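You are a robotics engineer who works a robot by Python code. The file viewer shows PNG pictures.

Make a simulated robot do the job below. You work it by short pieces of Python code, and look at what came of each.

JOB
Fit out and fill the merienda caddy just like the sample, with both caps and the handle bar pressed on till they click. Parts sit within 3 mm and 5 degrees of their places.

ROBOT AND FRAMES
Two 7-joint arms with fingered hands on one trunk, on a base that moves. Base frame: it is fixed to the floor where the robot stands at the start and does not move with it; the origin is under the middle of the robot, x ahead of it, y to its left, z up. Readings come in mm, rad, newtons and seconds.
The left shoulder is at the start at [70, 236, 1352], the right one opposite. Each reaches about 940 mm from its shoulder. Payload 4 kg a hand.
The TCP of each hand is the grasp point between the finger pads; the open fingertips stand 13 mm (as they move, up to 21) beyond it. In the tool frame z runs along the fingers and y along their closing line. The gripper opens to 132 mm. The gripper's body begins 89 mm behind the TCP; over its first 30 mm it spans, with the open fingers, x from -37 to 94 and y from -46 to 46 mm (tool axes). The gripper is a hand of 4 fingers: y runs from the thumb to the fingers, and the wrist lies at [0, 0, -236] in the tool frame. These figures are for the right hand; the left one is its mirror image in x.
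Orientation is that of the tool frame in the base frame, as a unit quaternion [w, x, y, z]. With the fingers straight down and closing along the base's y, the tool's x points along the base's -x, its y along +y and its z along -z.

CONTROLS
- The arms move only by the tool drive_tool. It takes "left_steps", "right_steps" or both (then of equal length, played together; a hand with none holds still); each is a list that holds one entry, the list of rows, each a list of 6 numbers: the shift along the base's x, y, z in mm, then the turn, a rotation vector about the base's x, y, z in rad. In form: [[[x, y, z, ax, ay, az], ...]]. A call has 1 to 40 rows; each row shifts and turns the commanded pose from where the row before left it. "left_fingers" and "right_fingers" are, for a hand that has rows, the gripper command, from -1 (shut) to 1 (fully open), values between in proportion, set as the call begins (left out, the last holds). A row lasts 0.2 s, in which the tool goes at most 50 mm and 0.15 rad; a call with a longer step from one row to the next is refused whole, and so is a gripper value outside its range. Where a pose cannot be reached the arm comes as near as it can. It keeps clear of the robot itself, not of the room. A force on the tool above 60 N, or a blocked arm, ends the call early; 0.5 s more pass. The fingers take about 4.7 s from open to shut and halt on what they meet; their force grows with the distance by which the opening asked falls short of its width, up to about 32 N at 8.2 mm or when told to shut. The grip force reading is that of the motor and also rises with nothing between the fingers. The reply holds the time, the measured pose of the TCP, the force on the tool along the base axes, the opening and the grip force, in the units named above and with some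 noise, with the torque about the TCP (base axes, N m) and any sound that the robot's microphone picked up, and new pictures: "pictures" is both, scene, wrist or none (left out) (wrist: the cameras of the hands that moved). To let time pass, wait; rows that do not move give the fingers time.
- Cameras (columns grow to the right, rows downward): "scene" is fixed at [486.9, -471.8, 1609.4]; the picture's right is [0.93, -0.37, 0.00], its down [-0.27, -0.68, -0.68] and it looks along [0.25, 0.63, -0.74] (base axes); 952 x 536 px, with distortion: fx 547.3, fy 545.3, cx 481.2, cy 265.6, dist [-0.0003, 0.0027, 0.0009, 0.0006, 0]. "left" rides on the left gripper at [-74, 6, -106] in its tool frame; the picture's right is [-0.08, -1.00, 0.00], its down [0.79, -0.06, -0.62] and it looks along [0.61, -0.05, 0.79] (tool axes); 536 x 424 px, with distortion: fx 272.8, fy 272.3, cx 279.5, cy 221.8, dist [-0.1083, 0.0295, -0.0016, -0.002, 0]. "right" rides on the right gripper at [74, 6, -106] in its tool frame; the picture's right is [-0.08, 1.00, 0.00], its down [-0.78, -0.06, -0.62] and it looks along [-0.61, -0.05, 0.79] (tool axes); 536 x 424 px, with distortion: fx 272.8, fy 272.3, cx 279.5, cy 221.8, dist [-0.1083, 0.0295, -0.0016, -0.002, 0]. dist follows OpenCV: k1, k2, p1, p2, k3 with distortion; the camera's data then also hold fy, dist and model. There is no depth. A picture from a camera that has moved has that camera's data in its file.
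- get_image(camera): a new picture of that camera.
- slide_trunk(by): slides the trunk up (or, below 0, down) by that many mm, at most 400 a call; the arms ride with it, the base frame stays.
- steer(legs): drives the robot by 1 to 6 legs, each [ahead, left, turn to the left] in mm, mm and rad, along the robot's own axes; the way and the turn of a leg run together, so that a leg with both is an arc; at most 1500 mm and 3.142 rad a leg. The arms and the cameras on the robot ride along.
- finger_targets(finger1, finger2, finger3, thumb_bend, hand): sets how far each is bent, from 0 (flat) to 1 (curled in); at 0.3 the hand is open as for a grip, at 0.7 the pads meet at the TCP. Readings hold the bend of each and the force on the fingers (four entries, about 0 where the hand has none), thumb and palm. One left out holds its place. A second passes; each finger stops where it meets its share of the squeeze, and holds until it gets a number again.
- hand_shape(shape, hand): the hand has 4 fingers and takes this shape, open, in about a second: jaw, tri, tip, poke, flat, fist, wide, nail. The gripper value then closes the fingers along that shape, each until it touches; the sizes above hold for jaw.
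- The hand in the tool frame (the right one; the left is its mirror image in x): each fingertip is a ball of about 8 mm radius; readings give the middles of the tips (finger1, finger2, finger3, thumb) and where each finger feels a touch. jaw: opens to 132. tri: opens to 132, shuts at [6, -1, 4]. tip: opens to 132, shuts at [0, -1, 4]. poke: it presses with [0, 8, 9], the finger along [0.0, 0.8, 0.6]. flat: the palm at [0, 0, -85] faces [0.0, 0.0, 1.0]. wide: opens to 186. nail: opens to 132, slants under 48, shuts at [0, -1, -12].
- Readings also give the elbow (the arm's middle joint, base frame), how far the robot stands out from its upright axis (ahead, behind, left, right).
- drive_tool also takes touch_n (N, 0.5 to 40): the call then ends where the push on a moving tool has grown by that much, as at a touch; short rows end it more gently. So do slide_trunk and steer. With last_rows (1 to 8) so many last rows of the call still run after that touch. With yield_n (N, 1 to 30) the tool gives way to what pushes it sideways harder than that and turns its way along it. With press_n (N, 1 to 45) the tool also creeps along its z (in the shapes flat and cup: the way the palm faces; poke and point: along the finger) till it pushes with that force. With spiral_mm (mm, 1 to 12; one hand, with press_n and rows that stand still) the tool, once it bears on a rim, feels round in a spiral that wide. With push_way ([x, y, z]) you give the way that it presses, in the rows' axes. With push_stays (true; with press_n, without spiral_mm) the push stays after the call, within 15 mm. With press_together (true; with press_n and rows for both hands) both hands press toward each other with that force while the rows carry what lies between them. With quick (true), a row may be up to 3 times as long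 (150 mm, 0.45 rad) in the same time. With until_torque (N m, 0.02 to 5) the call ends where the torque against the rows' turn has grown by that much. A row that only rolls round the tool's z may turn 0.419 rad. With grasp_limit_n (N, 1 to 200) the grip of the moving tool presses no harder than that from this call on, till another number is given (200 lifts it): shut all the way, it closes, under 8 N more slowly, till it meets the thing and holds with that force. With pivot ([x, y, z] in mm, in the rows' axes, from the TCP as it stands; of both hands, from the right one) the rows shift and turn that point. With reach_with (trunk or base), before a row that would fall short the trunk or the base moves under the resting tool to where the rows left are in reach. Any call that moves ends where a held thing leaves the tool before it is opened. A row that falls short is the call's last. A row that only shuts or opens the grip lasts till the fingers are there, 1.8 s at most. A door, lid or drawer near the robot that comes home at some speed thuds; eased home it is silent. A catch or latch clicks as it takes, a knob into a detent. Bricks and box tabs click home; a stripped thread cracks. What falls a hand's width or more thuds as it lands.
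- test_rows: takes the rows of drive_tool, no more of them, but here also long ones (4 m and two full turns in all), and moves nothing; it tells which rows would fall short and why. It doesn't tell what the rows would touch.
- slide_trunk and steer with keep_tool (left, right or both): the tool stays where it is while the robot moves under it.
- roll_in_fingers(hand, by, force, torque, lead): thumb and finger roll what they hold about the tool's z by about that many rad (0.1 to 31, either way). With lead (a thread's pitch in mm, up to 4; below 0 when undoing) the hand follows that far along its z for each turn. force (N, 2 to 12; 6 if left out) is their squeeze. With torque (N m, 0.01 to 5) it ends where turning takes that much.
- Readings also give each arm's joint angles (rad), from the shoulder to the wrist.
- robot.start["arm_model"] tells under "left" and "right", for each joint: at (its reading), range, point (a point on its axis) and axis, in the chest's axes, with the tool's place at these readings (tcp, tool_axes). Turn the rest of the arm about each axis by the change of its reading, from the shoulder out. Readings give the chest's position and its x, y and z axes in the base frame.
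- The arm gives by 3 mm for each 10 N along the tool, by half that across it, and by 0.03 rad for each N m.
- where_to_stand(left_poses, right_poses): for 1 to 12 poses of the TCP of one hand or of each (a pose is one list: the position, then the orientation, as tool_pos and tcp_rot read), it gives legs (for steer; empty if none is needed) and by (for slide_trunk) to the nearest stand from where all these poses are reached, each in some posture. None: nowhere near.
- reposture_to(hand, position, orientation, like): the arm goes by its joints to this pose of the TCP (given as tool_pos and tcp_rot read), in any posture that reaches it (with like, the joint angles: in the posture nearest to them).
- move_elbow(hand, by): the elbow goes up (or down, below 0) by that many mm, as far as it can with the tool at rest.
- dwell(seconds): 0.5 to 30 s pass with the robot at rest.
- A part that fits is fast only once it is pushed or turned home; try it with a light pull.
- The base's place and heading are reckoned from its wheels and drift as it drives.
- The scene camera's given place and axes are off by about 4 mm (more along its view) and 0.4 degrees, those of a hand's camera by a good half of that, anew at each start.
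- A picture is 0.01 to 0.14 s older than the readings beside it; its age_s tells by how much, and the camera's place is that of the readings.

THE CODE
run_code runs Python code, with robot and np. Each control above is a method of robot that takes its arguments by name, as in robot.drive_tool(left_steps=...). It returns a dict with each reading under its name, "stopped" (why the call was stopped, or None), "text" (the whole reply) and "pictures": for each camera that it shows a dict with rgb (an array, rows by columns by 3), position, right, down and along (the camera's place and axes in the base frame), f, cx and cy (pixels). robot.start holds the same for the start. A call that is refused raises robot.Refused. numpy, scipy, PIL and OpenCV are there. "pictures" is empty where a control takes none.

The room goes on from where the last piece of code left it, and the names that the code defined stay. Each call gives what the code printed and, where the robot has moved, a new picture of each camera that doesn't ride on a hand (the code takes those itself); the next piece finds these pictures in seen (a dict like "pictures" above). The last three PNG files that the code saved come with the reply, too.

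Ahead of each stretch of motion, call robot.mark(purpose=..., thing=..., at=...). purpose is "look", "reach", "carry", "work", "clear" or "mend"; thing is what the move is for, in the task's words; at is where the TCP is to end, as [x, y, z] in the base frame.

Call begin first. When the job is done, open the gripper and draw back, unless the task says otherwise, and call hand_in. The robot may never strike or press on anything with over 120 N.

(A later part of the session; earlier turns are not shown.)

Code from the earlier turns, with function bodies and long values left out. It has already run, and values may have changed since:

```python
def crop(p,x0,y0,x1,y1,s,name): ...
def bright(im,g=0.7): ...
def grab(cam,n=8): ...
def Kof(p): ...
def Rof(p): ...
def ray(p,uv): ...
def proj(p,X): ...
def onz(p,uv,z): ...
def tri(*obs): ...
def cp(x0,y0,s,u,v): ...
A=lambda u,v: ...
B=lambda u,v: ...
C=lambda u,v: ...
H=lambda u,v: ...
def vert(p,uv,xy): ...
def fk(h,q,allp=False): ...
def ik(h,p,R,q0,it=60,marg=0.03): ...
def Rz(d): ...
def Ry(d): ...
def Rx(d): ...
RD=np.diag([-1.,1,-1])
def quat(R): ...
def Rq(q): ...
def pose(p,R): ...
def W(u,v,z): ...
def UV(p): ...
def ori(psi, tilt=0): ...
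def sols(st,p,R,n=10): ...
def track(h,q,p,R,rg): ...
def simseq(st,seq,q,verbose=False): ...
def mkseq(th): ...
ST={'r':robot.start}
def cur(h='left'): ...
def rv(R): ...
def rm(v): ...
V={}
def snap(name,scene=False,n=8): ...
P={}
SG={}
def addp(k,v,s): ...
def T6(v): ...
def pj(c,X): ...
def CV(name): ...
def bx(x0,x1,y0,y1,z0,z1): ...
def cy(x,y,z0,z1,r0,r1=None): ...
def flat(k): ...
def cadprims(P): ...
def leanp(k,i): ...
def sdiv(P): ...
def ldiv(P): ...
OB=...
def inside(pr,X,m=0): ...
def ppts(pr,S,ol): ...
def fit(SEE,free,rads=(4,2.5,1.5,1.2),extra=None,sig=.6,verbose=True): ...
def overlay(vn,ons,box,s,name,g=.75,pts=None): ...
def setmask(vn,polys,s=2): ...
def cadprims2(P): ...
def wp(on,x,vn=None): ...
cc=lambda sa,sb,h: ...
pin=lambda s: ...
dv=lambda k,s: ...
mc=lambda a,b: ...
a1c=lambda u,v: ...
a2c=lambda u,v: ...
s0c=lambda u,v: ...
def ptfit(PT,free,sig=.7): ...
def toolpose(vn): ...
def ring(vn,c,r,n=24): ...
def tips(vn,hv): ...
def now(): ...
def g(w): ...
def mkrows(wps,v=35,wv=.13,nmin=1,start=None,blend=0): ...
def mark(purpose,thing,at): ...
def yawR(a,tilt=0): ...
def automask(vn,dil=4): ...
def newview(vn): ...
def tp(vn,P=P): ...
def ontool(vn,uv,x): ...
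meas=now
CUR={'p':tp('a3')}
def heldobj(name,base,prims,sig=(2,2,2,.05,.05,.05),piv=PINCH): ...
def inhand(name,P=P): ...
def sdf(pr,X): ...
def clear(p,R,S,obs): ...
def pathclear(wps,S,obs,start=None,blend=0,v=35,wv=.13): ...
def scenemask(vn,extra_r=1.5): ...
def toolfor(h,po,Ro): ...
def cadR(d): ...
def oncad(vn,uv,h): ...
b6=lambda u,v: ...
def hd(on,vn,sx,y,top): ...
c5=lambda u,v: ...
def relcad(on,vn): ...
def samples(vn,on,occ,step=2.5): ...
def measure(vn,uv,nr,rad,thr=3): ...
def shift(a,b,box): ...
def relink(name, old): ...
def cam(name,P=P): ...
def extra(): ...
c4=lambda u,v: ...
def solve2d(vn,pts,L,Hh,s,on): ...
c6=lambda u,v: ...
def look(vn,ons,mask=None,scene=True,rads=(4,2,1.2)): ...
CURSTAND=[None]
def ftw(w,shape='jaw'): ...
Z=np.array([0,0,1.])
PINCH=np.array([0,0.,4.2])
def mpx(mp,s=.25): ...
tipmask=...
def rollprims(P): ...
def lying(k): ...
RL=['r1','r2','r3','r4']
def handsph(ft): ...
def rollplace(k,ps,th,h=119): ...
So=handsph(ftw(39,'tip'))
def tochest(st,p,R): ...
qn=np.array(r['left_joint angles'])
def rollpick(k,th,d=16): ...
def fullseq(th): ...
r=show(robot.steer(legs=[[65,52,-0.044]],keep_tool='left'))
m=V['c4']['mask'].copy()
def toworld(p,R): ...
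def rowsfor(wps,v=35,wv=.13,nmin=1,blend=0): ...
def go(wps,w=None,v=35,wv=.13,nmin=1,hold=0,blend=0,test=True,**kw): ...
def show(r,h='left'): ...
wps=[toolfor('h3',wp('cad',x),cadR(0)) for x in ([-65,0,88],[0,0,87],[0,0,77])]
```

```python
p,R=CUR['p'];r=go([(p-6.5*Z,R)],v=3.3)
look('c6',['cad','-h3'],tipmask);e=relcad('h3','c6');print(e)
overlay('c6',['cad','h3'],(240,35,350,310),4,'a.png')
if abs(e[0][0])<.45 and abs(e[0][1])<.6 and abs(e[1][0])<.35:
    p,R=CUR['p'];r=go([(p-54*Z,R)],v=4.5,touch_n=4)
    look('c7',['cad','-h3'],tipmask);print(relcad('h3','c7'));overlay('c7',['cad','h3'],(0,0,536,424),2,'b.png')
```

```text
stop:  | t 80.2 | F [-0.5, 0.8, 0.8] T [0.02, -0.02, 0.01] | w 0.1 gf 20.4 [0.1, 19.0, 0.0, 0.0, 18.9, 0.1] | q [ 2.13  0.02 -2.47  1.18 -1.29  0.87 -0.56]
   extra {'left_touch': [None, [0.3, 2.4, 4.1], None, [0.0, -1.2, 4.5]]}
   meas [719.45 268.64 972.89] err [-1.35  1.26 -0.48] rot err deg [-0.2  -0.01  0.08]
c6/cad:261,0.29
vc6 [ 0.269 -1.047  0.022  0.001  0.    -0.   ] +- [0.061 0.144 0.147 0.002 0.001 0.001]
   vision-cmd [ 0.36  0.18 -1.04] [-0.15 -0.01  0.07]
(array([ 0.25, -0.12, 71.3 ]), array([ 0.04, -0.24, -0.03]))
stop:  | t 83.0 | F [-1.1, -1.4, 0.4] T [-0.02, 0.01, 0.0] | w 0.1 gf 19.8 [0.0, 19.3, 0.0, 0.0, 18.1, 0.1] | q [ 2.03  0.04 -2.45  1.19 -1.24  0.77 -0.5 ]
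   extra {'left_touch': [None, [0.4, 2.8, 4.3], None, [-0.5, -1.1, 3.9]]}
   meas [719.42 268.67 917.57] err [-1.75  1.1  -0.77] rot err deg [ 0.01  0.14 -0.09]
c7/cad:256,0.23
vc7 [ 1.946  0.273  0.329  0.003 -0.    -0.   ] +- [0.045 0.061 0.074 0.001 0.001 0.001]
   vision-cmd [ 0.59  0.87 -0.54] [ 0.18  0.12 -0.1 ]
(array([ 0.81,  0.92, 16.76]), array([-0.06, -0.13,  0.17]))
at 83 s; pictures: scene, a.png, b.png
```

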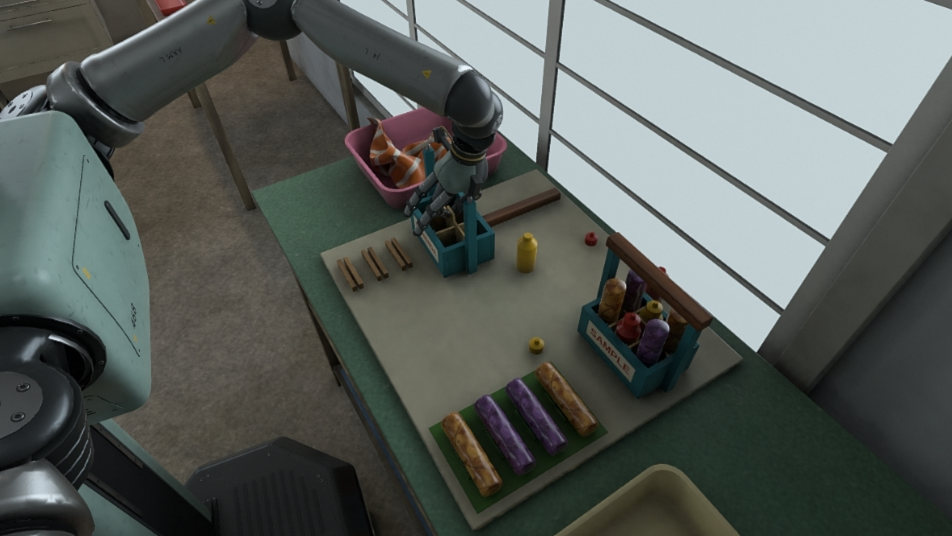

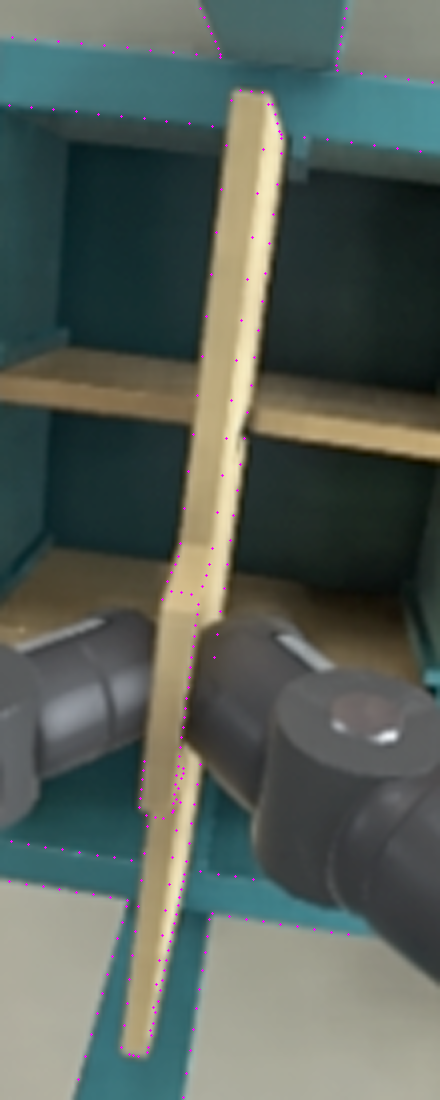

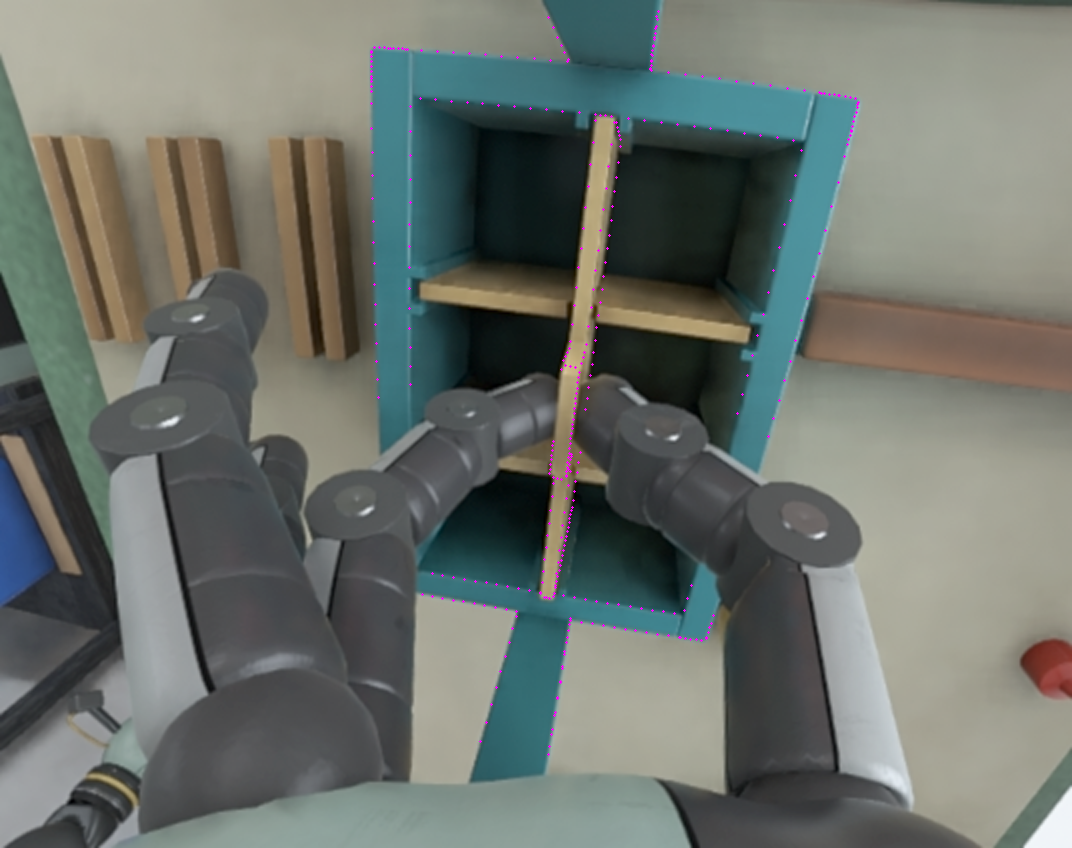

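```python
p,R=CUR['p'];ea=cadR(0)[:,0];eb=cadR(0)[:,1]
r=go([(p-11*Z-.5*ea-.6*eb,R)],v=2,touch_n=3)
look('c8',['cad','-h3'],tipmask);print(relcad('h3','c8'));overlay('c8',['cad','h3'],(0,0,536,424),2,'b.png')
```

```text
stop: stopped in row 6 (left hand): the force on the tool changed by as much as was asked; the commanded pose now lies on the row's line, as far along as the tool got | t 84.6 | F [0.1, -0.2, -0.5] T [-0.02, -0.01, 0.02] | w 0.1 gf 20.0 [0.1, 19.0, 0.0, 0.0, 19.2, 0.1] | q [ 2.02  0.04 -2.44  1.2  -1.23  0.76 -0.49]
   extra {'left_touch': [None, [0.4, 3.0, 3.9], None, [0.0, -1.2, 4.6]]}
   meas [720.09 268.32 912.89] err [-1.23  0.53  6.1 ] rot err deg [-0.11 -0.06  0.12]
c8/cad:232,0.22
vc8 [ 0.532  0.468  0.487  0.003 -0.001 -0.001] +- [0.048 0.053 0.067 0.001 0.001 0.001]
   vision-cmd [ 1.1  -0.48 -0.19] [ 0.17 -0.04 -0.06]
(array([ 0.32,  0.43, 11.66]), array([-0.  , -0.24,  0.21]))
at 85 s; pictures: scene, b.png
```

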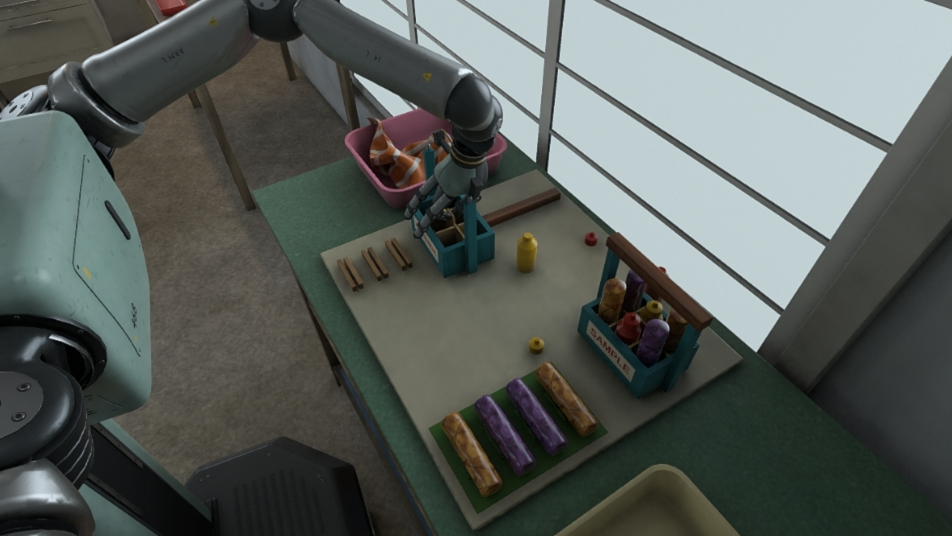

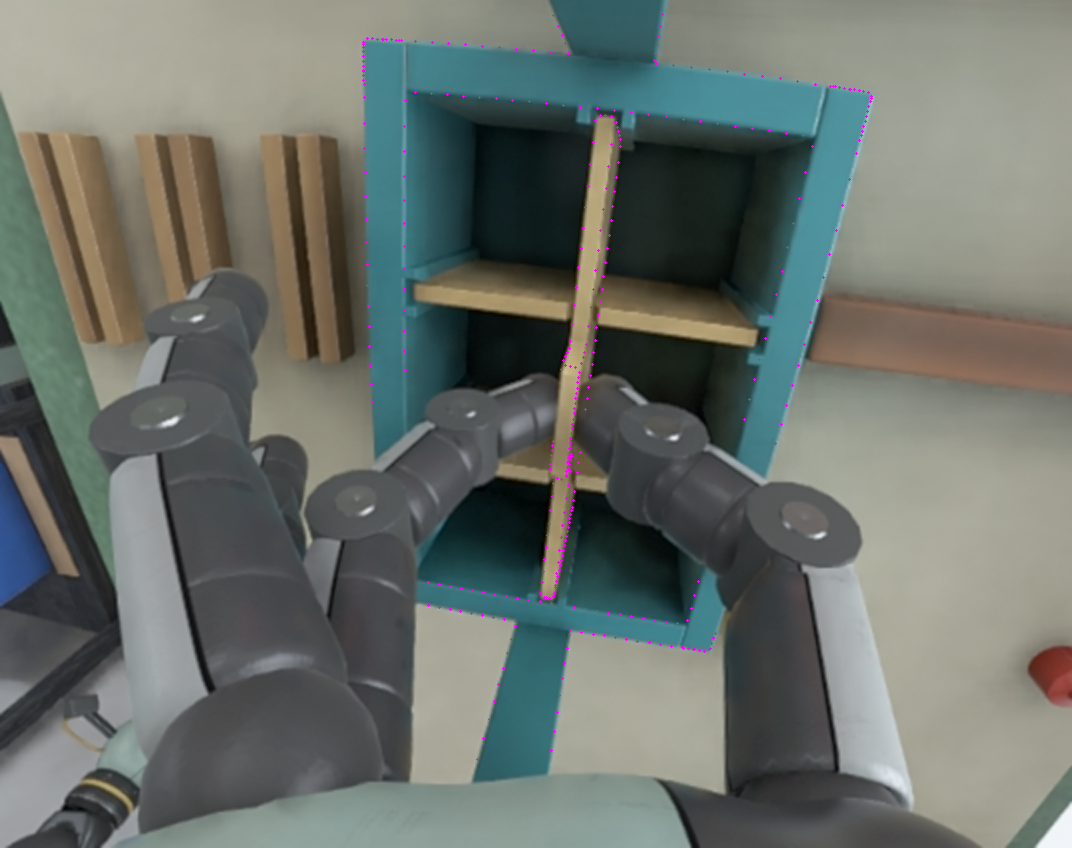

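```python
TH=52
def rollpick(k,th=TH,d=15,ro=0,bias=0,dz=0):
    R0_=Rz(np.degrees(P[k][2])+90);R=R0_@Rx(-ro)@Ry(90-th)@RD;return wp(k,[0,0,62.5-d])-R@PINCH+bias*R[:,1]+dz*Z,R
def ftw(w,shape='jaw'):
    y=w/2+7.5;o=[98,-7]
    f=[[-23,y,5],[0,y,5],[23,y,5],[0,-(w/2+9.0),3]]
    if shape=='tip':f[0][1:]=o;f[2][1:]=o
    return np.array(f,float)
S=handsph(ftw(38,'tip'))
for d in (12,15):
  for ro in (0,3):
    for dz in (0,2):print(d,ro,dz,clear(*rollpick('r1',TH,d,ro,.5,dz),S,['r2']),clear(*rollpick('r1',TH,d,ro,.5,dz),S,['table']),clear(*rollpick('r1',TH,d,ro,.5,dz),S,['r1']))
p,R=CUR['p'];mark('clear','long divider',p+30*Z-100*ea)
go([],w=14,hold=2)
wps=[(p+28*Z,R),(p+40*Z-100*ea,R)];print(pathclear(wps,handsph(ftw(30,'tip')),['cad','divs']))
go(wps,w=38,v=25)
OB['l3']=(lambda P,v:(wp('cad',P['l3']),cadR(0)),ldiv);addp('l3',[0,0,10],2)
look('c9',['cad','-divs']);fit({'c9':['cad','l3'],'Sc9':['l3','-cad']},['l3','vc9'],rads=(2,1.2));overlay('c9',['cad','divs'],(0,0,536,424),2,'b.png')
```

```text
12 0 0 (-0.4, 'thumb', 'r2', 0) (4.5, 'f1', 'table', 0) (1.5, 'thumb', 'r1', 0)
12 0 2 (0.6, 'thumb', 'r2', 0) (6.5, 'f1', 'table', 0) (1.6, 'thumb', 'r1', 0)
12 3 0 (1.0, 'thumb', 'r2', 0) (-0.6, 'f1', 'table', 0) (1.5, 'thumb', 'r1', 0)
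12 3 2 (2.0, 'thumb', 'r2', 0) (1.4, 'f1', 'table', 0) (1.7, 'thumb', 'r1', 0)
15 0 0 (-0.4, 'thumb', 'r2', 0) (4.5, 'f1', 'table', 0) (1.5, 'thumb', 'r1', 0)
15 0 2 (0.6, 'thumb', 'r2', 0) (6.5, 'f1', 'table', 0) (1.6, 'thumb', 'r1', 0)
15 3 0 (1.0, 'thumb', 'r2', 0) (-0.6, 'f1', 'table', 0) (1.5, 'thumb', 'r1', 0)
15 3 2 (1.9, 'thumb', 'r2', 0) (1.4, 'f1', 'table', 0) (1.7, 'thumb', 'r1', 0)
stop:  | t 86.3 | F [0.0, 0.0, -0.3] T [0.03, 0.0, 0.03] | w 13.1 gf 0.1 [0.0, 0.0, 0.0, 0.1, 0.0, 0.0] | q [ 2.02  0.04 -2.45  1.19 -1.23  0.76 -0.5 ]
   extra {'left_mean force': [0.22, 0.31, 0.3]}
   meas [719.86 267.87 912.46] err [-1.34  0.03 -0.23] rot err deg [-0.22  0.02  0.03]
(12.0, 'f2', 'divs', 3, 0)
stop:  | t 88.1 | F [-0.5, 0.4, -0.7] T [0.04, -0.03, 0.01] | w 36.4 gf 0.1 [0.0, 0.0, 0.0, 0.1, 0.0, 0.0] | q [ 2.17  0.25 -2.23  1.7  -1.29  0.62 -0.22]
   meas [618.69 257.66 952.03] err [-3.09  0.6  -0.67] rot err deg [-0.19 -0.01  0.03]
c9/cad:285,0.22
vc9 [ 0.272  0.279  0.222  0.002 -0.002  0.001] +- [0.1   0.143 0.174 0.001 0.001 0.001]
   vision-cmd [-1.75  0.4  -0.56] [-0.09 -0.11  0.08]
c9/cad:287,0.21 c9/l3:100,0.30 Sc9/l3:54,0.15
l3 [ 0.069  0.218 10.286] +- [0.332 0.151 0.6  ]
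vc9 [ 0.216  0.227  0.223  0.003 -0.003  0.   ] +- [0.095 0.141 0.17  0.001 0.001 0.001]
at 88 s; pictures: scene, b.png
```

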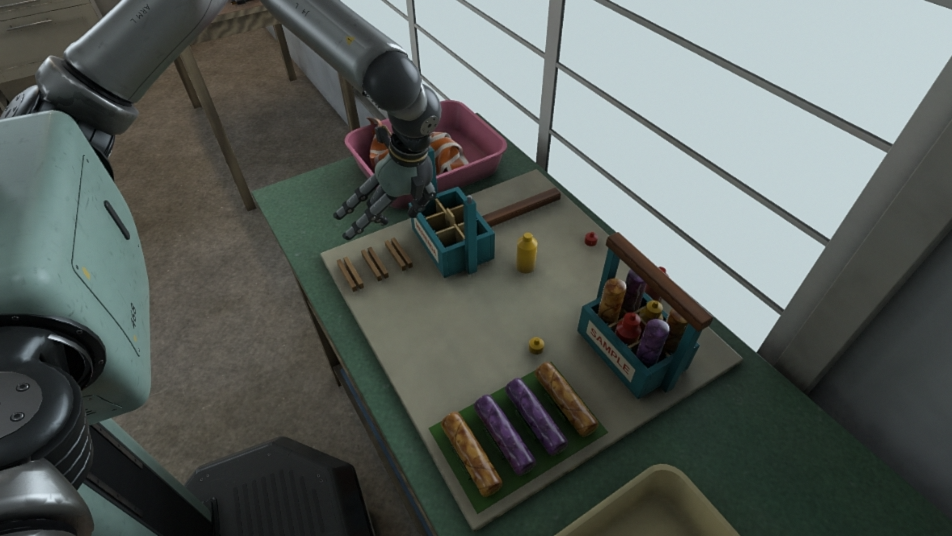

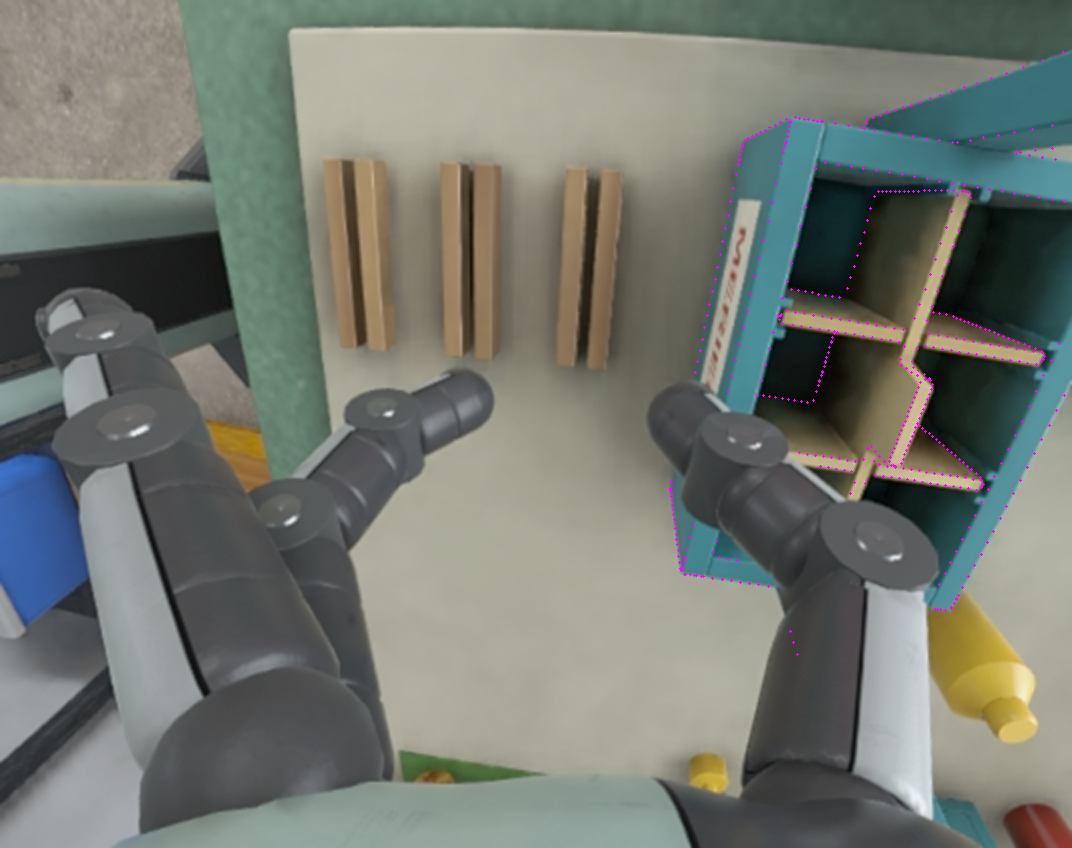

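```python
TH=54
print(ST['r']['left_fingertips'])
tg,Rg=rollpick('r1',TH,15,1.5,.5,1.5);mark('reach','first golden roll',tg)
pre=tg-45*Rg[:,2];wps=[(pre+70*Z,Rg)];print(pathclear(wps,handsph(ftw(38,'tip')),['cad','table']+RL))
go(wps,w=41)
r=show(robot.slide_trunk(by=-70));CUR['p']=(pre,Rg)
look('d1',RL+['mat'],rads=(5,3,2));print(r['left_fingertips'])
overlay('d1',RL+['mat'],(0,0,536,424),2,'a.png')
```

```text
[[-23.3, 100.1, -10.6], [-0.2, 26.8, 5.6], [23.3, 101.5, -10.2], [0.4, -28.2, 4.0]]
(39.3, 'thumb', 'cad', 0, 0)
stop:  | t 90.6 | F [-0.5, 0.1, -0.1] T [0.0, 0.01, -0.01] | w 39.7 gf 0.2 [0.0, 0.1, 0.0, 0.0, 0.0, 0.1] | q [ 1.88  0.2  -1.81  1.89 -0.71  0.03  0.32]
   meas [580.58 -82.37 962.05] err [-0.92 -1.09  1.49] rot err deg [ 0.22  0.04 -0.21]
stop:  | t 92.0 | F [0.3, 0.5, 1.2] T [-0.02, -0.03, 0.01] | w 39.7 gf 0.1 [0.0, 0.0, 0.0, 0.0, 0.0, 0.0] | q [ 1.88  0.2  -1.81  1.89 -0.7   0.03  0.32]
d1/r1:236,0.42 d1/r2:204,0.50 d1/r3:195,0.54 d1/r4:95,0.60 d1/mat:28,0.42
vd1 [ 0.46  -0.058  0.271 -0.003 -0.001  0.001] +- [0.08  0.129 0.107 0.001 0.001 0.001]
   vision-cmd [-0.9  -1.75  2.32] [-0.34  0.08 -0.29]
[[-23.3, 100.1, -10.6], [-0.2, 28.7, 6.5], [23.3, 101.5, -10.2], [0.0, -30.2, 4.7]]
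at 92 s; pictures: scene, a.png
```

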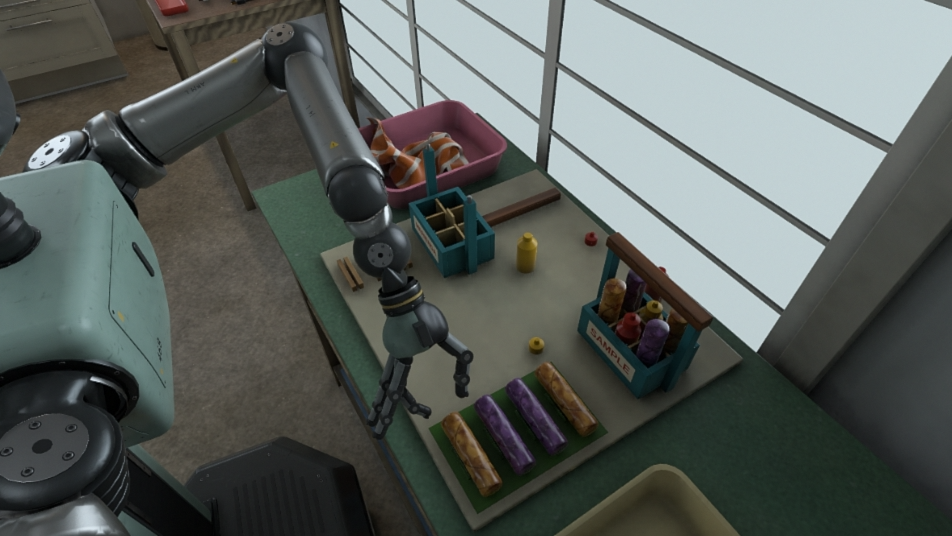

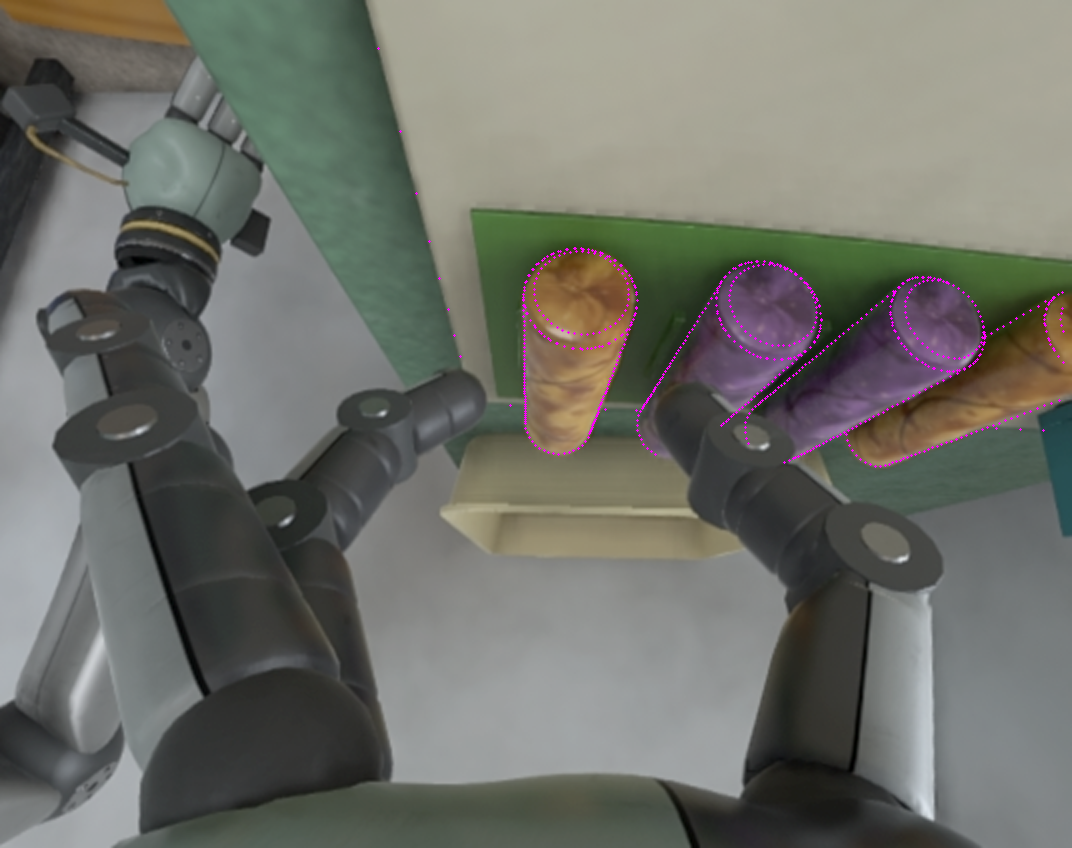

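```python
rollmask=[[(492,375),(440,362),(330,395),(240,480),(120,280),(20,290),(20,800),(400,800),(380,530),(490,430)],[(650,385),(700,375),(800,425),(950,540),(940,800),(735,800),(775,600),(680,500)]]
m=V['d1']['mask'].copy();setmask('d1',rollmask);V['d1']['mask']|=m
fit({'S0':RL,'a1':RL,'a2':RL,'a5':RL,'d1':RL+['mat']},RL+['roll','rz','vd1'],rads=(2,1.5));CUR['p']=tp('d1')
PINCH=np.array([0,0,5.0])
tg,Rg=rollpick('r1',TH,16,1.5,1.0,1.0)
go([(tg-25*Rg[:,2],Rg),(tg,Rg)],w=37,v=9)
look('d2',RL+['mat'],rollmask,rads=(4,2.5,2));t,R=CUR['p'];print('roll pinch point in tool',R.T@(wp('r1',[0,0,46.5])-t),ST['r']['left_fingertips'])
overlay('d2',RL+['mat'],(0,0,536,424),2,'a.png')
```

```text
S0/r1:170,0.26 S0/r2:163,0.31 S0/r3:162,0.32 S0/r4:161,0.56 a1/r1:101,0.22 a1/r2:100,0.26 a1/r3:102,0.31 a1/r4:99,0.13 a2/r1:111,0.29 a2/r2:112,0.23 a2/r3:107,0.25 a2/r4:107,0.23 a5/r1:109,0.30 a5/r2:110,0.31 a5/r3:103,0.37 a5/r4:95,0.32 d1/r1:226,0.35 d1/r2:179,0.46 d1/r3:160,0.58 d1/r4:95,0.49 d1/mat:28,0.43
r1 [ 595.174 -156.41     0.162] +- [0.074 0.151 0.001]
r2 [ 650.997 -147.402    0.153] +- [0.081 0.146 0.002]
r3 [ 706.623 -138.449    0.151] +- [0.097 0.167 0.002]
r4 [ 762.333 -129.138    0.146] +- [0.115 0.189 0.002]
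roll [16.435 62.689] +- [0.031 0.101]
rz [1.455] +- [0.106]
vd1 [ 0.448 -0.025  0.385 -0.002 -0.001  0.001] +- [0.124 0.213 0.168 0.001 0.001 0.001]
stop:  | t 94.1 | F [-0.8, -0.5, -0.3] T [-0.01, 0.03, 0.01] | w 35.8 gf 0.0 [0.0, 0.0, 0.1, 0.0, 0.5, 0.1] | q [ 1.81  0.11 -1.85  1.79 -0.68 -0.02  0.28]
   extra {'left_touch': [None, None, None, [-2.9, -45.6, -11.6]]}
   meas [ 587.71 -106.38  852.85] err [ 1.58  1.42 -1.5 ] rot err deg [0.45 0.12 0.14]
d2/r1:221,0.53 d2/r2:124,0.57 d2/r3:117,0.71 d2/mat:16,1.02
vd2 [-2.932  1.586  0.317 -0.004 -0.     0.002] +- [0.067 0.134 0.08  0.001 0.001 0.001]
   vision-cmd [ 0.32  3.33 -1.08] [0.22 0.09 0.25]
roll pinch point in tool [ 2.71 -0.13  6.8 ] [[-23.3, 100.1, -10.6], [0.2, 25.9, 5.7], [22.8, 99.7, -10.8], [1.2, -27.8, 3.8]]
at 94 s; pictures: scene, a.png
```

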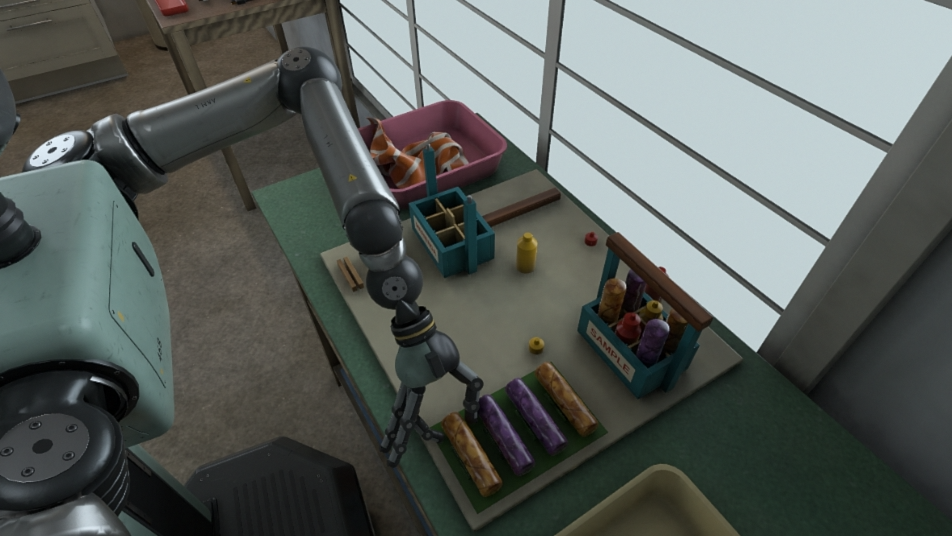

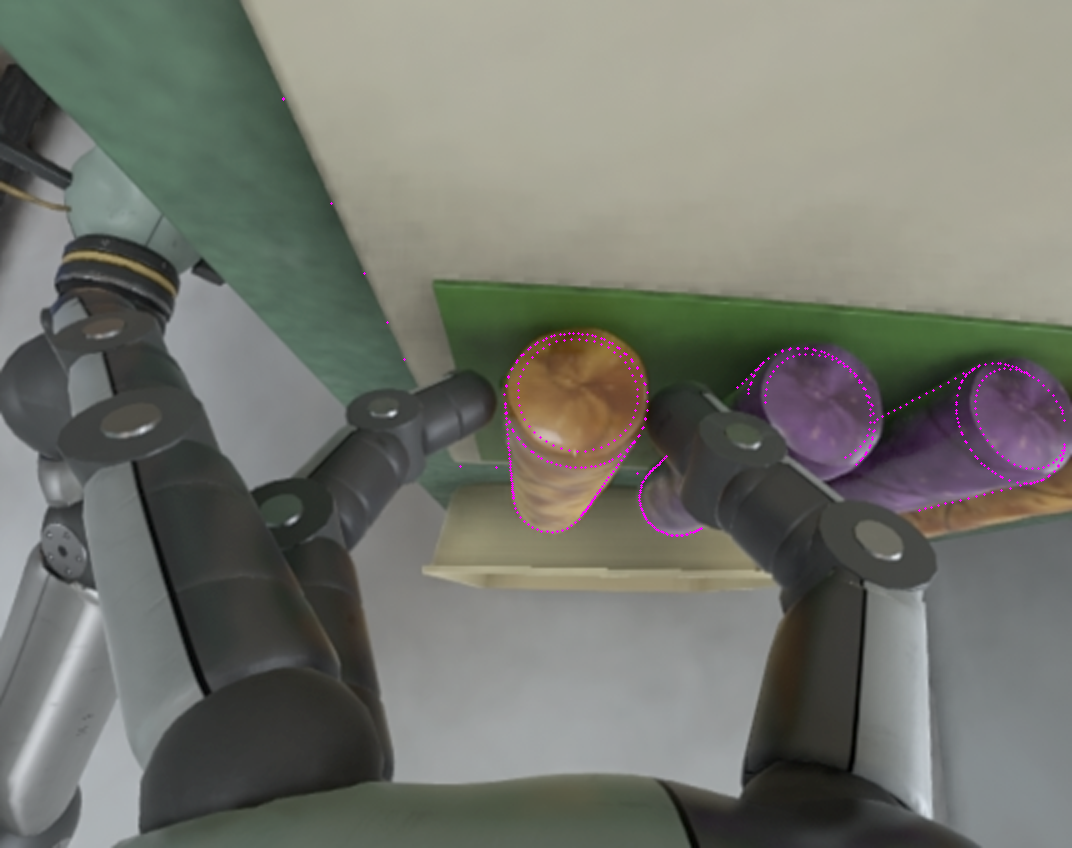

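```python
P['vd2'][:]=0;fit({'d2':['r1','mat','r3']},['vd2'],rads=(3,2));CUR['p']=tp('d2');t,R=CUR['p'];print(R.T@(wp('r1',[0,0,46.5])-t))
r=go([],w=0,hold=4,grasp_limit_n=14);print(r['left_fingertips'])
assert r['left_finger forces'][4]>5 and r['left_gripper_width']>20
to,Ro=OB['r1'][0](P,None);heldobj('g1',(R.T@(to-t),R.T@Ro),rollprims,sig=(1.5,1.,1.5,.04,.15,.04),piv=PINCH)
mark('carry','first golden roll',rollplace('RR',42,TH)[0])
go([(t+20*Z,R),(t+90*Z+W(0,30,0),R)],v=20)
snap('d3',True);newview('d3');V['d3']['stand']='st2';scenemask('d3')
overlay('d3',['g1','r2','r3','r4'],(0,0,536,424),2,'a.png');overlay('Sd3',['g1','r2','r3','r4'],(340,260,620,510),4,'b.png')
```

```text
d2/r1:214,0.66 d2/mat:16,1.01 d2/r3:127,0.70
vd2 [-2.312  1.842  0.608 -0.002  0.003 -0.003] +- [0.086 0.149 0.103 0.001 0.001 0.001]
[2.68 0.49 7.11]
stop:  | t 96.0 | F [-0.4, -0.6, -0.2] T [0.04, 0.01, -0.03] | w 28.5 gf 13.7 [0.0, 12.0, 0.0, 0.0, 11.8, 0.0] | q [ 1.81  0.11 -1.85  1.79 -0.68 -0.02  0.28]
   extra {'left_mean force': [-0.15, -0.03, 0.17], 'left_touch': [None, [-0.1, 16.5, 5.3], None, [1.0, -15.6, 1.8]]}
   meas [ 587.91 -106.47  852.59] err [ 0.84 -2.27 -0.96] rot err deg [ 0.12 -0.16  0.2 ]
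[[-22.2, 82.4, 2.0], [-0.3, 21.3, 3.7], [22.5, 82.4, 2.0], [0.0, -22.9, 3.3]]
stop:  | t 97.5 | F [-0.2, -0.1, 0.0] T [0.0, 0.02, 0.0] | w 28.4 gf 13.4 [0.1, 11.9, 0.1, 0.0, 11.8, 0.1] | q [ 1.97  0.22 -1.75  1.89 -0.77  0.12  0.37]
   extra {'left_touch': [None, [0.3, 16.1, 4.5], None, [1.1, -15.7, 3.4]]}
   meas [581.   -77.33 942.73] err [-1.17 -2.71 -0.82] rot err deg [ 0.24 -0.2   0.04]
at 98 s; pictures: scene, a.png, b.png
```

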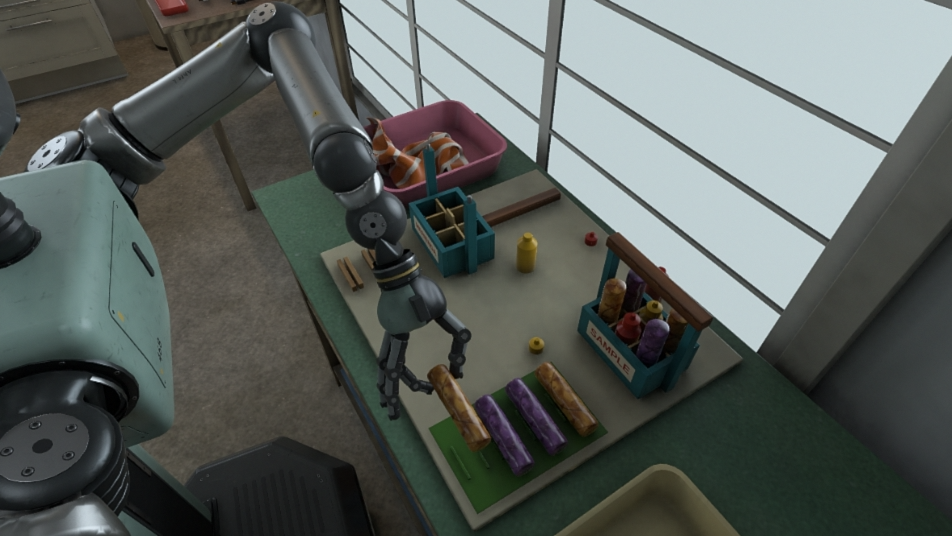

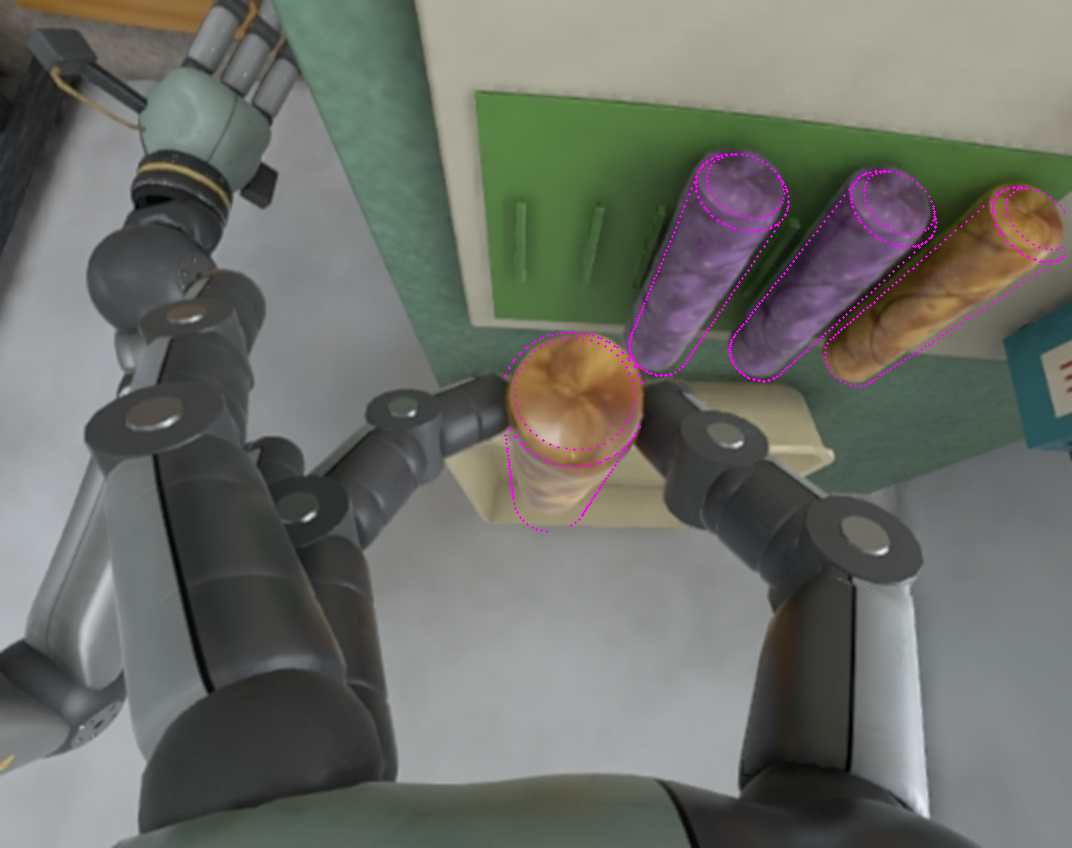

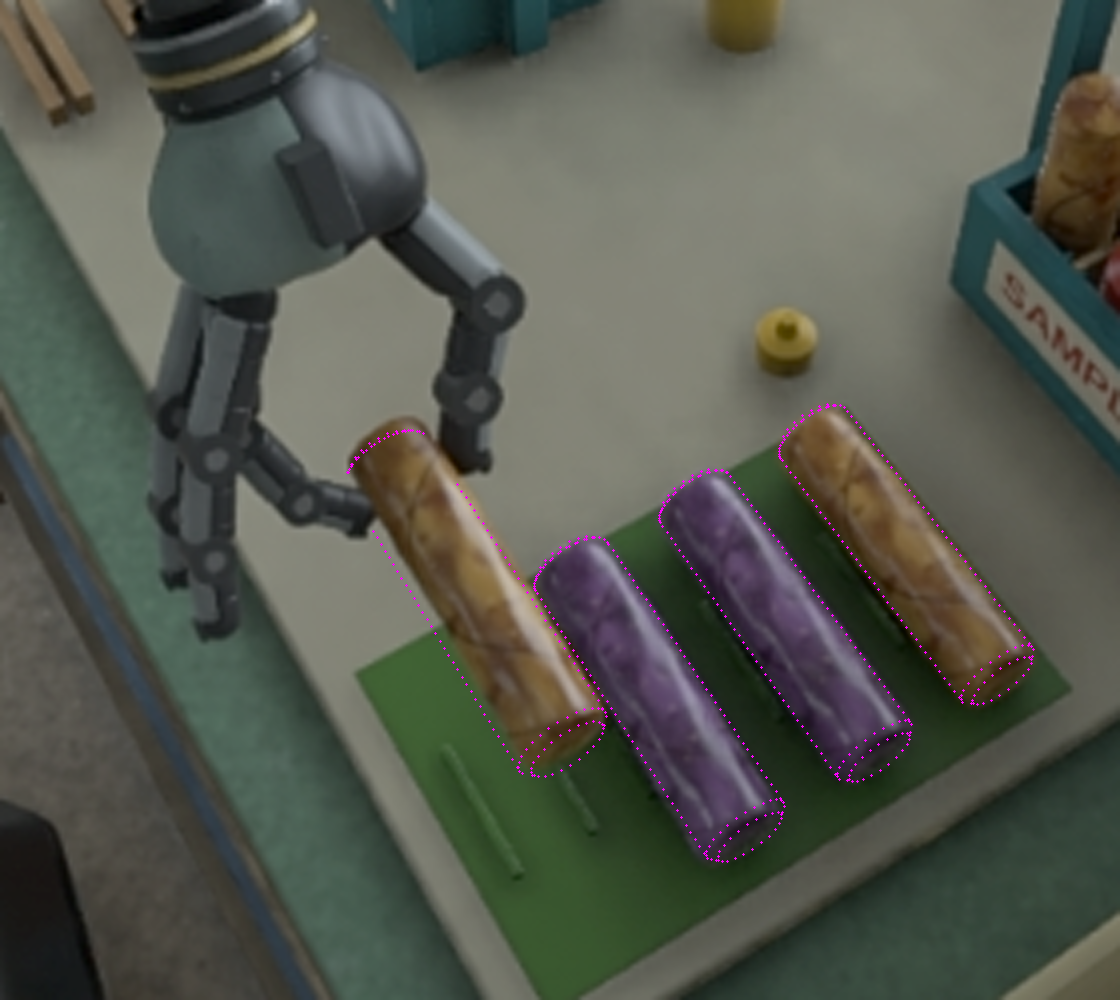

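```python
heldmask=[[(505,372),(460,372),(360,395),(270,470),(270,275),(190,260),(70,420),(70,800),(410,800),(395,530),(505,430)],[(642,380),(690,372),(780,425),(930,540),(930,800),(730,800),(760,600),(642,450)]]
m=V['d3']['mask'].copy();setmask('d3',heldmask);V['d3']['mask']|=m
fit({'d3':['r2','r3','r4','mat','-g1']},['vd3'],rads=(4,2.5,1.5))
def fitheld(vn,h,ons,rads=(8,5,3,2,1.5)):
    fit({vn:[h],'S'+vn:[h]+['-'+o for o in ons if o!='mat']},[h],rads=rads[:-2],verbose=False)
    fit({vn:[h]+ons,'S'+vn:[h]+['-'+o for o in ons if o!='mat']},[h,'v'+vn],rads=rads[-2:]);CUR['p']=tp(vn)
fitheld('d3','g1',['r2','r3','r4','mat'])
def heldsph(h,zs,r):
    a,Ra=inhand(h);return np.array([[*(a+Ra@np.array([0,0,z])),r,7] for z in zs])
def upright(h,ps,pos,zloc):
    # tool pose that stands the held thing's z axis upright, with its point (0,0,zloc) at pos and the hand's camera side toward azimuth ps (caddy frame)
    a,Ra=inhand(h);up=Ra[:,2];l=np.array([0,1.,0]);l=l-up*(l@up);l/=np.linalg.norm(l);f=np.cross(l,up)
    R=cadR(ps)@np.array([f,l,up]);return np.array(pos)-R@(a+Ra@np.array([0,0,zloc])),R
def rollat(h,ps,a,b,hh): return upright(h,ps,wp('cad',[a,b,hh]),-62.7)
print('theta',np.degrees(np.arccos(-inhand('g1')[1][2,2])))
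S=np.vstack([handsph(ST['r']['left_fingertips']),heldsph('g1',np.linspace(-48,48,9),17.5)])
addp('yb',onz(CV('S0'),B(1029,682),P['zb'][0])[:2],4);OB['ybc']=(lambda P,v:(np.r_[P['yb'],P['zb']],np.eye(3)),lambda P:[cy(0,0,0,86,18.5)])
wps=[rollat('g1',42,-110,-75,105),rollat('g1',42,-50,-46,100)]
print(pathclear(wps,S,['cad','divs','table','ybc','r2']))
go(wps,blend=1)
look('d4',['cad','-g1'],heldmask);relink('g1b','g1');SG['g1b']=np.array([1,1,1,.03,.1,.03]);fitheld('d4','g1b',['cad'])
overlay('d4',['g1b','cad'],(0,0,536,424),2,'a.png');overlay('Sd4',['g1b','cad'],(360,110,520,290),6,'b.png')
```

```text
d3/r2:210,0.60 d3/r3:199,0.32 d3/r4:175,0.51 d3/mat:42,0.52
vd3 [ 1.879 -0.612  1.394 -0.002 -0.002  0.003] +- [0.164 0.217 0.245 0.001 0.001 0.001]
d3/g1:162,0.42 d3/r2:206,0.68 d3/r3:198,0.31 d3/r4:177,0.52 d3/mat:42,0.78 Sd3/g1:161,0.55
g1 [-1.9   -1.585 -3.454 -0.004 -0.099  0.013] +- [0.154 0.062 0.222 0.03  0.002 0.024]
vd3 [ 1.525 -0.037  1.789 -0.002 -0.002  0.002] +- [0.138 0.201 0.252 0.001 0.001 0.001]
theta 48.703115668935254
(27.4, 'held', 'cad', 0, 14)
stop:  | t 101.1 | F [-0.7, -1.1, -0.5] T [-0.01, -0.03, -0.01] | w 28.4 gf 14.2 [0.0, 12.1, 0.0, 0.0, 11.9, 0.1] | q [ 2.66 -0.18 -2.3   1.87 -1.26  0.38 -0.7 ]
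   extra {'left_touch': [None, [0.3, 15.5, 4.3], None, [0.3, -16.4, 1.4]]}
   meas [ 671.58  218.95 1045.39] err [-0.39  2.9   1.76] rot err deg [-0.1   0.44 -0.04]
d4/cad:363,0.31
vd4 [-1.254 -0.892 -0.313 -0.002  0.    -0.   ] +- [0.181 0.18  0.19  0.001 0.001 0.001]
   vision-cmd [-0.33  2.24  1.38] [-0.19  0.44 -0.06]
d4/g1b:186,0.42 d4/cad:363,0.30 Sd4/g1b:66,0.55
g1b [ 0.353  0.37   0.299  0.002  0.071 -0.003] +- [0.171 0.076 0.254 0.023 0.002 0.019]
vd4 [-1.445 -0.885 -0.245 -0.002 -0.    -0.001] +- [0.164 0.165 0.177 0.001 0.001 0.001]
at 101 s; pictures: scene, a.png, b.png
```

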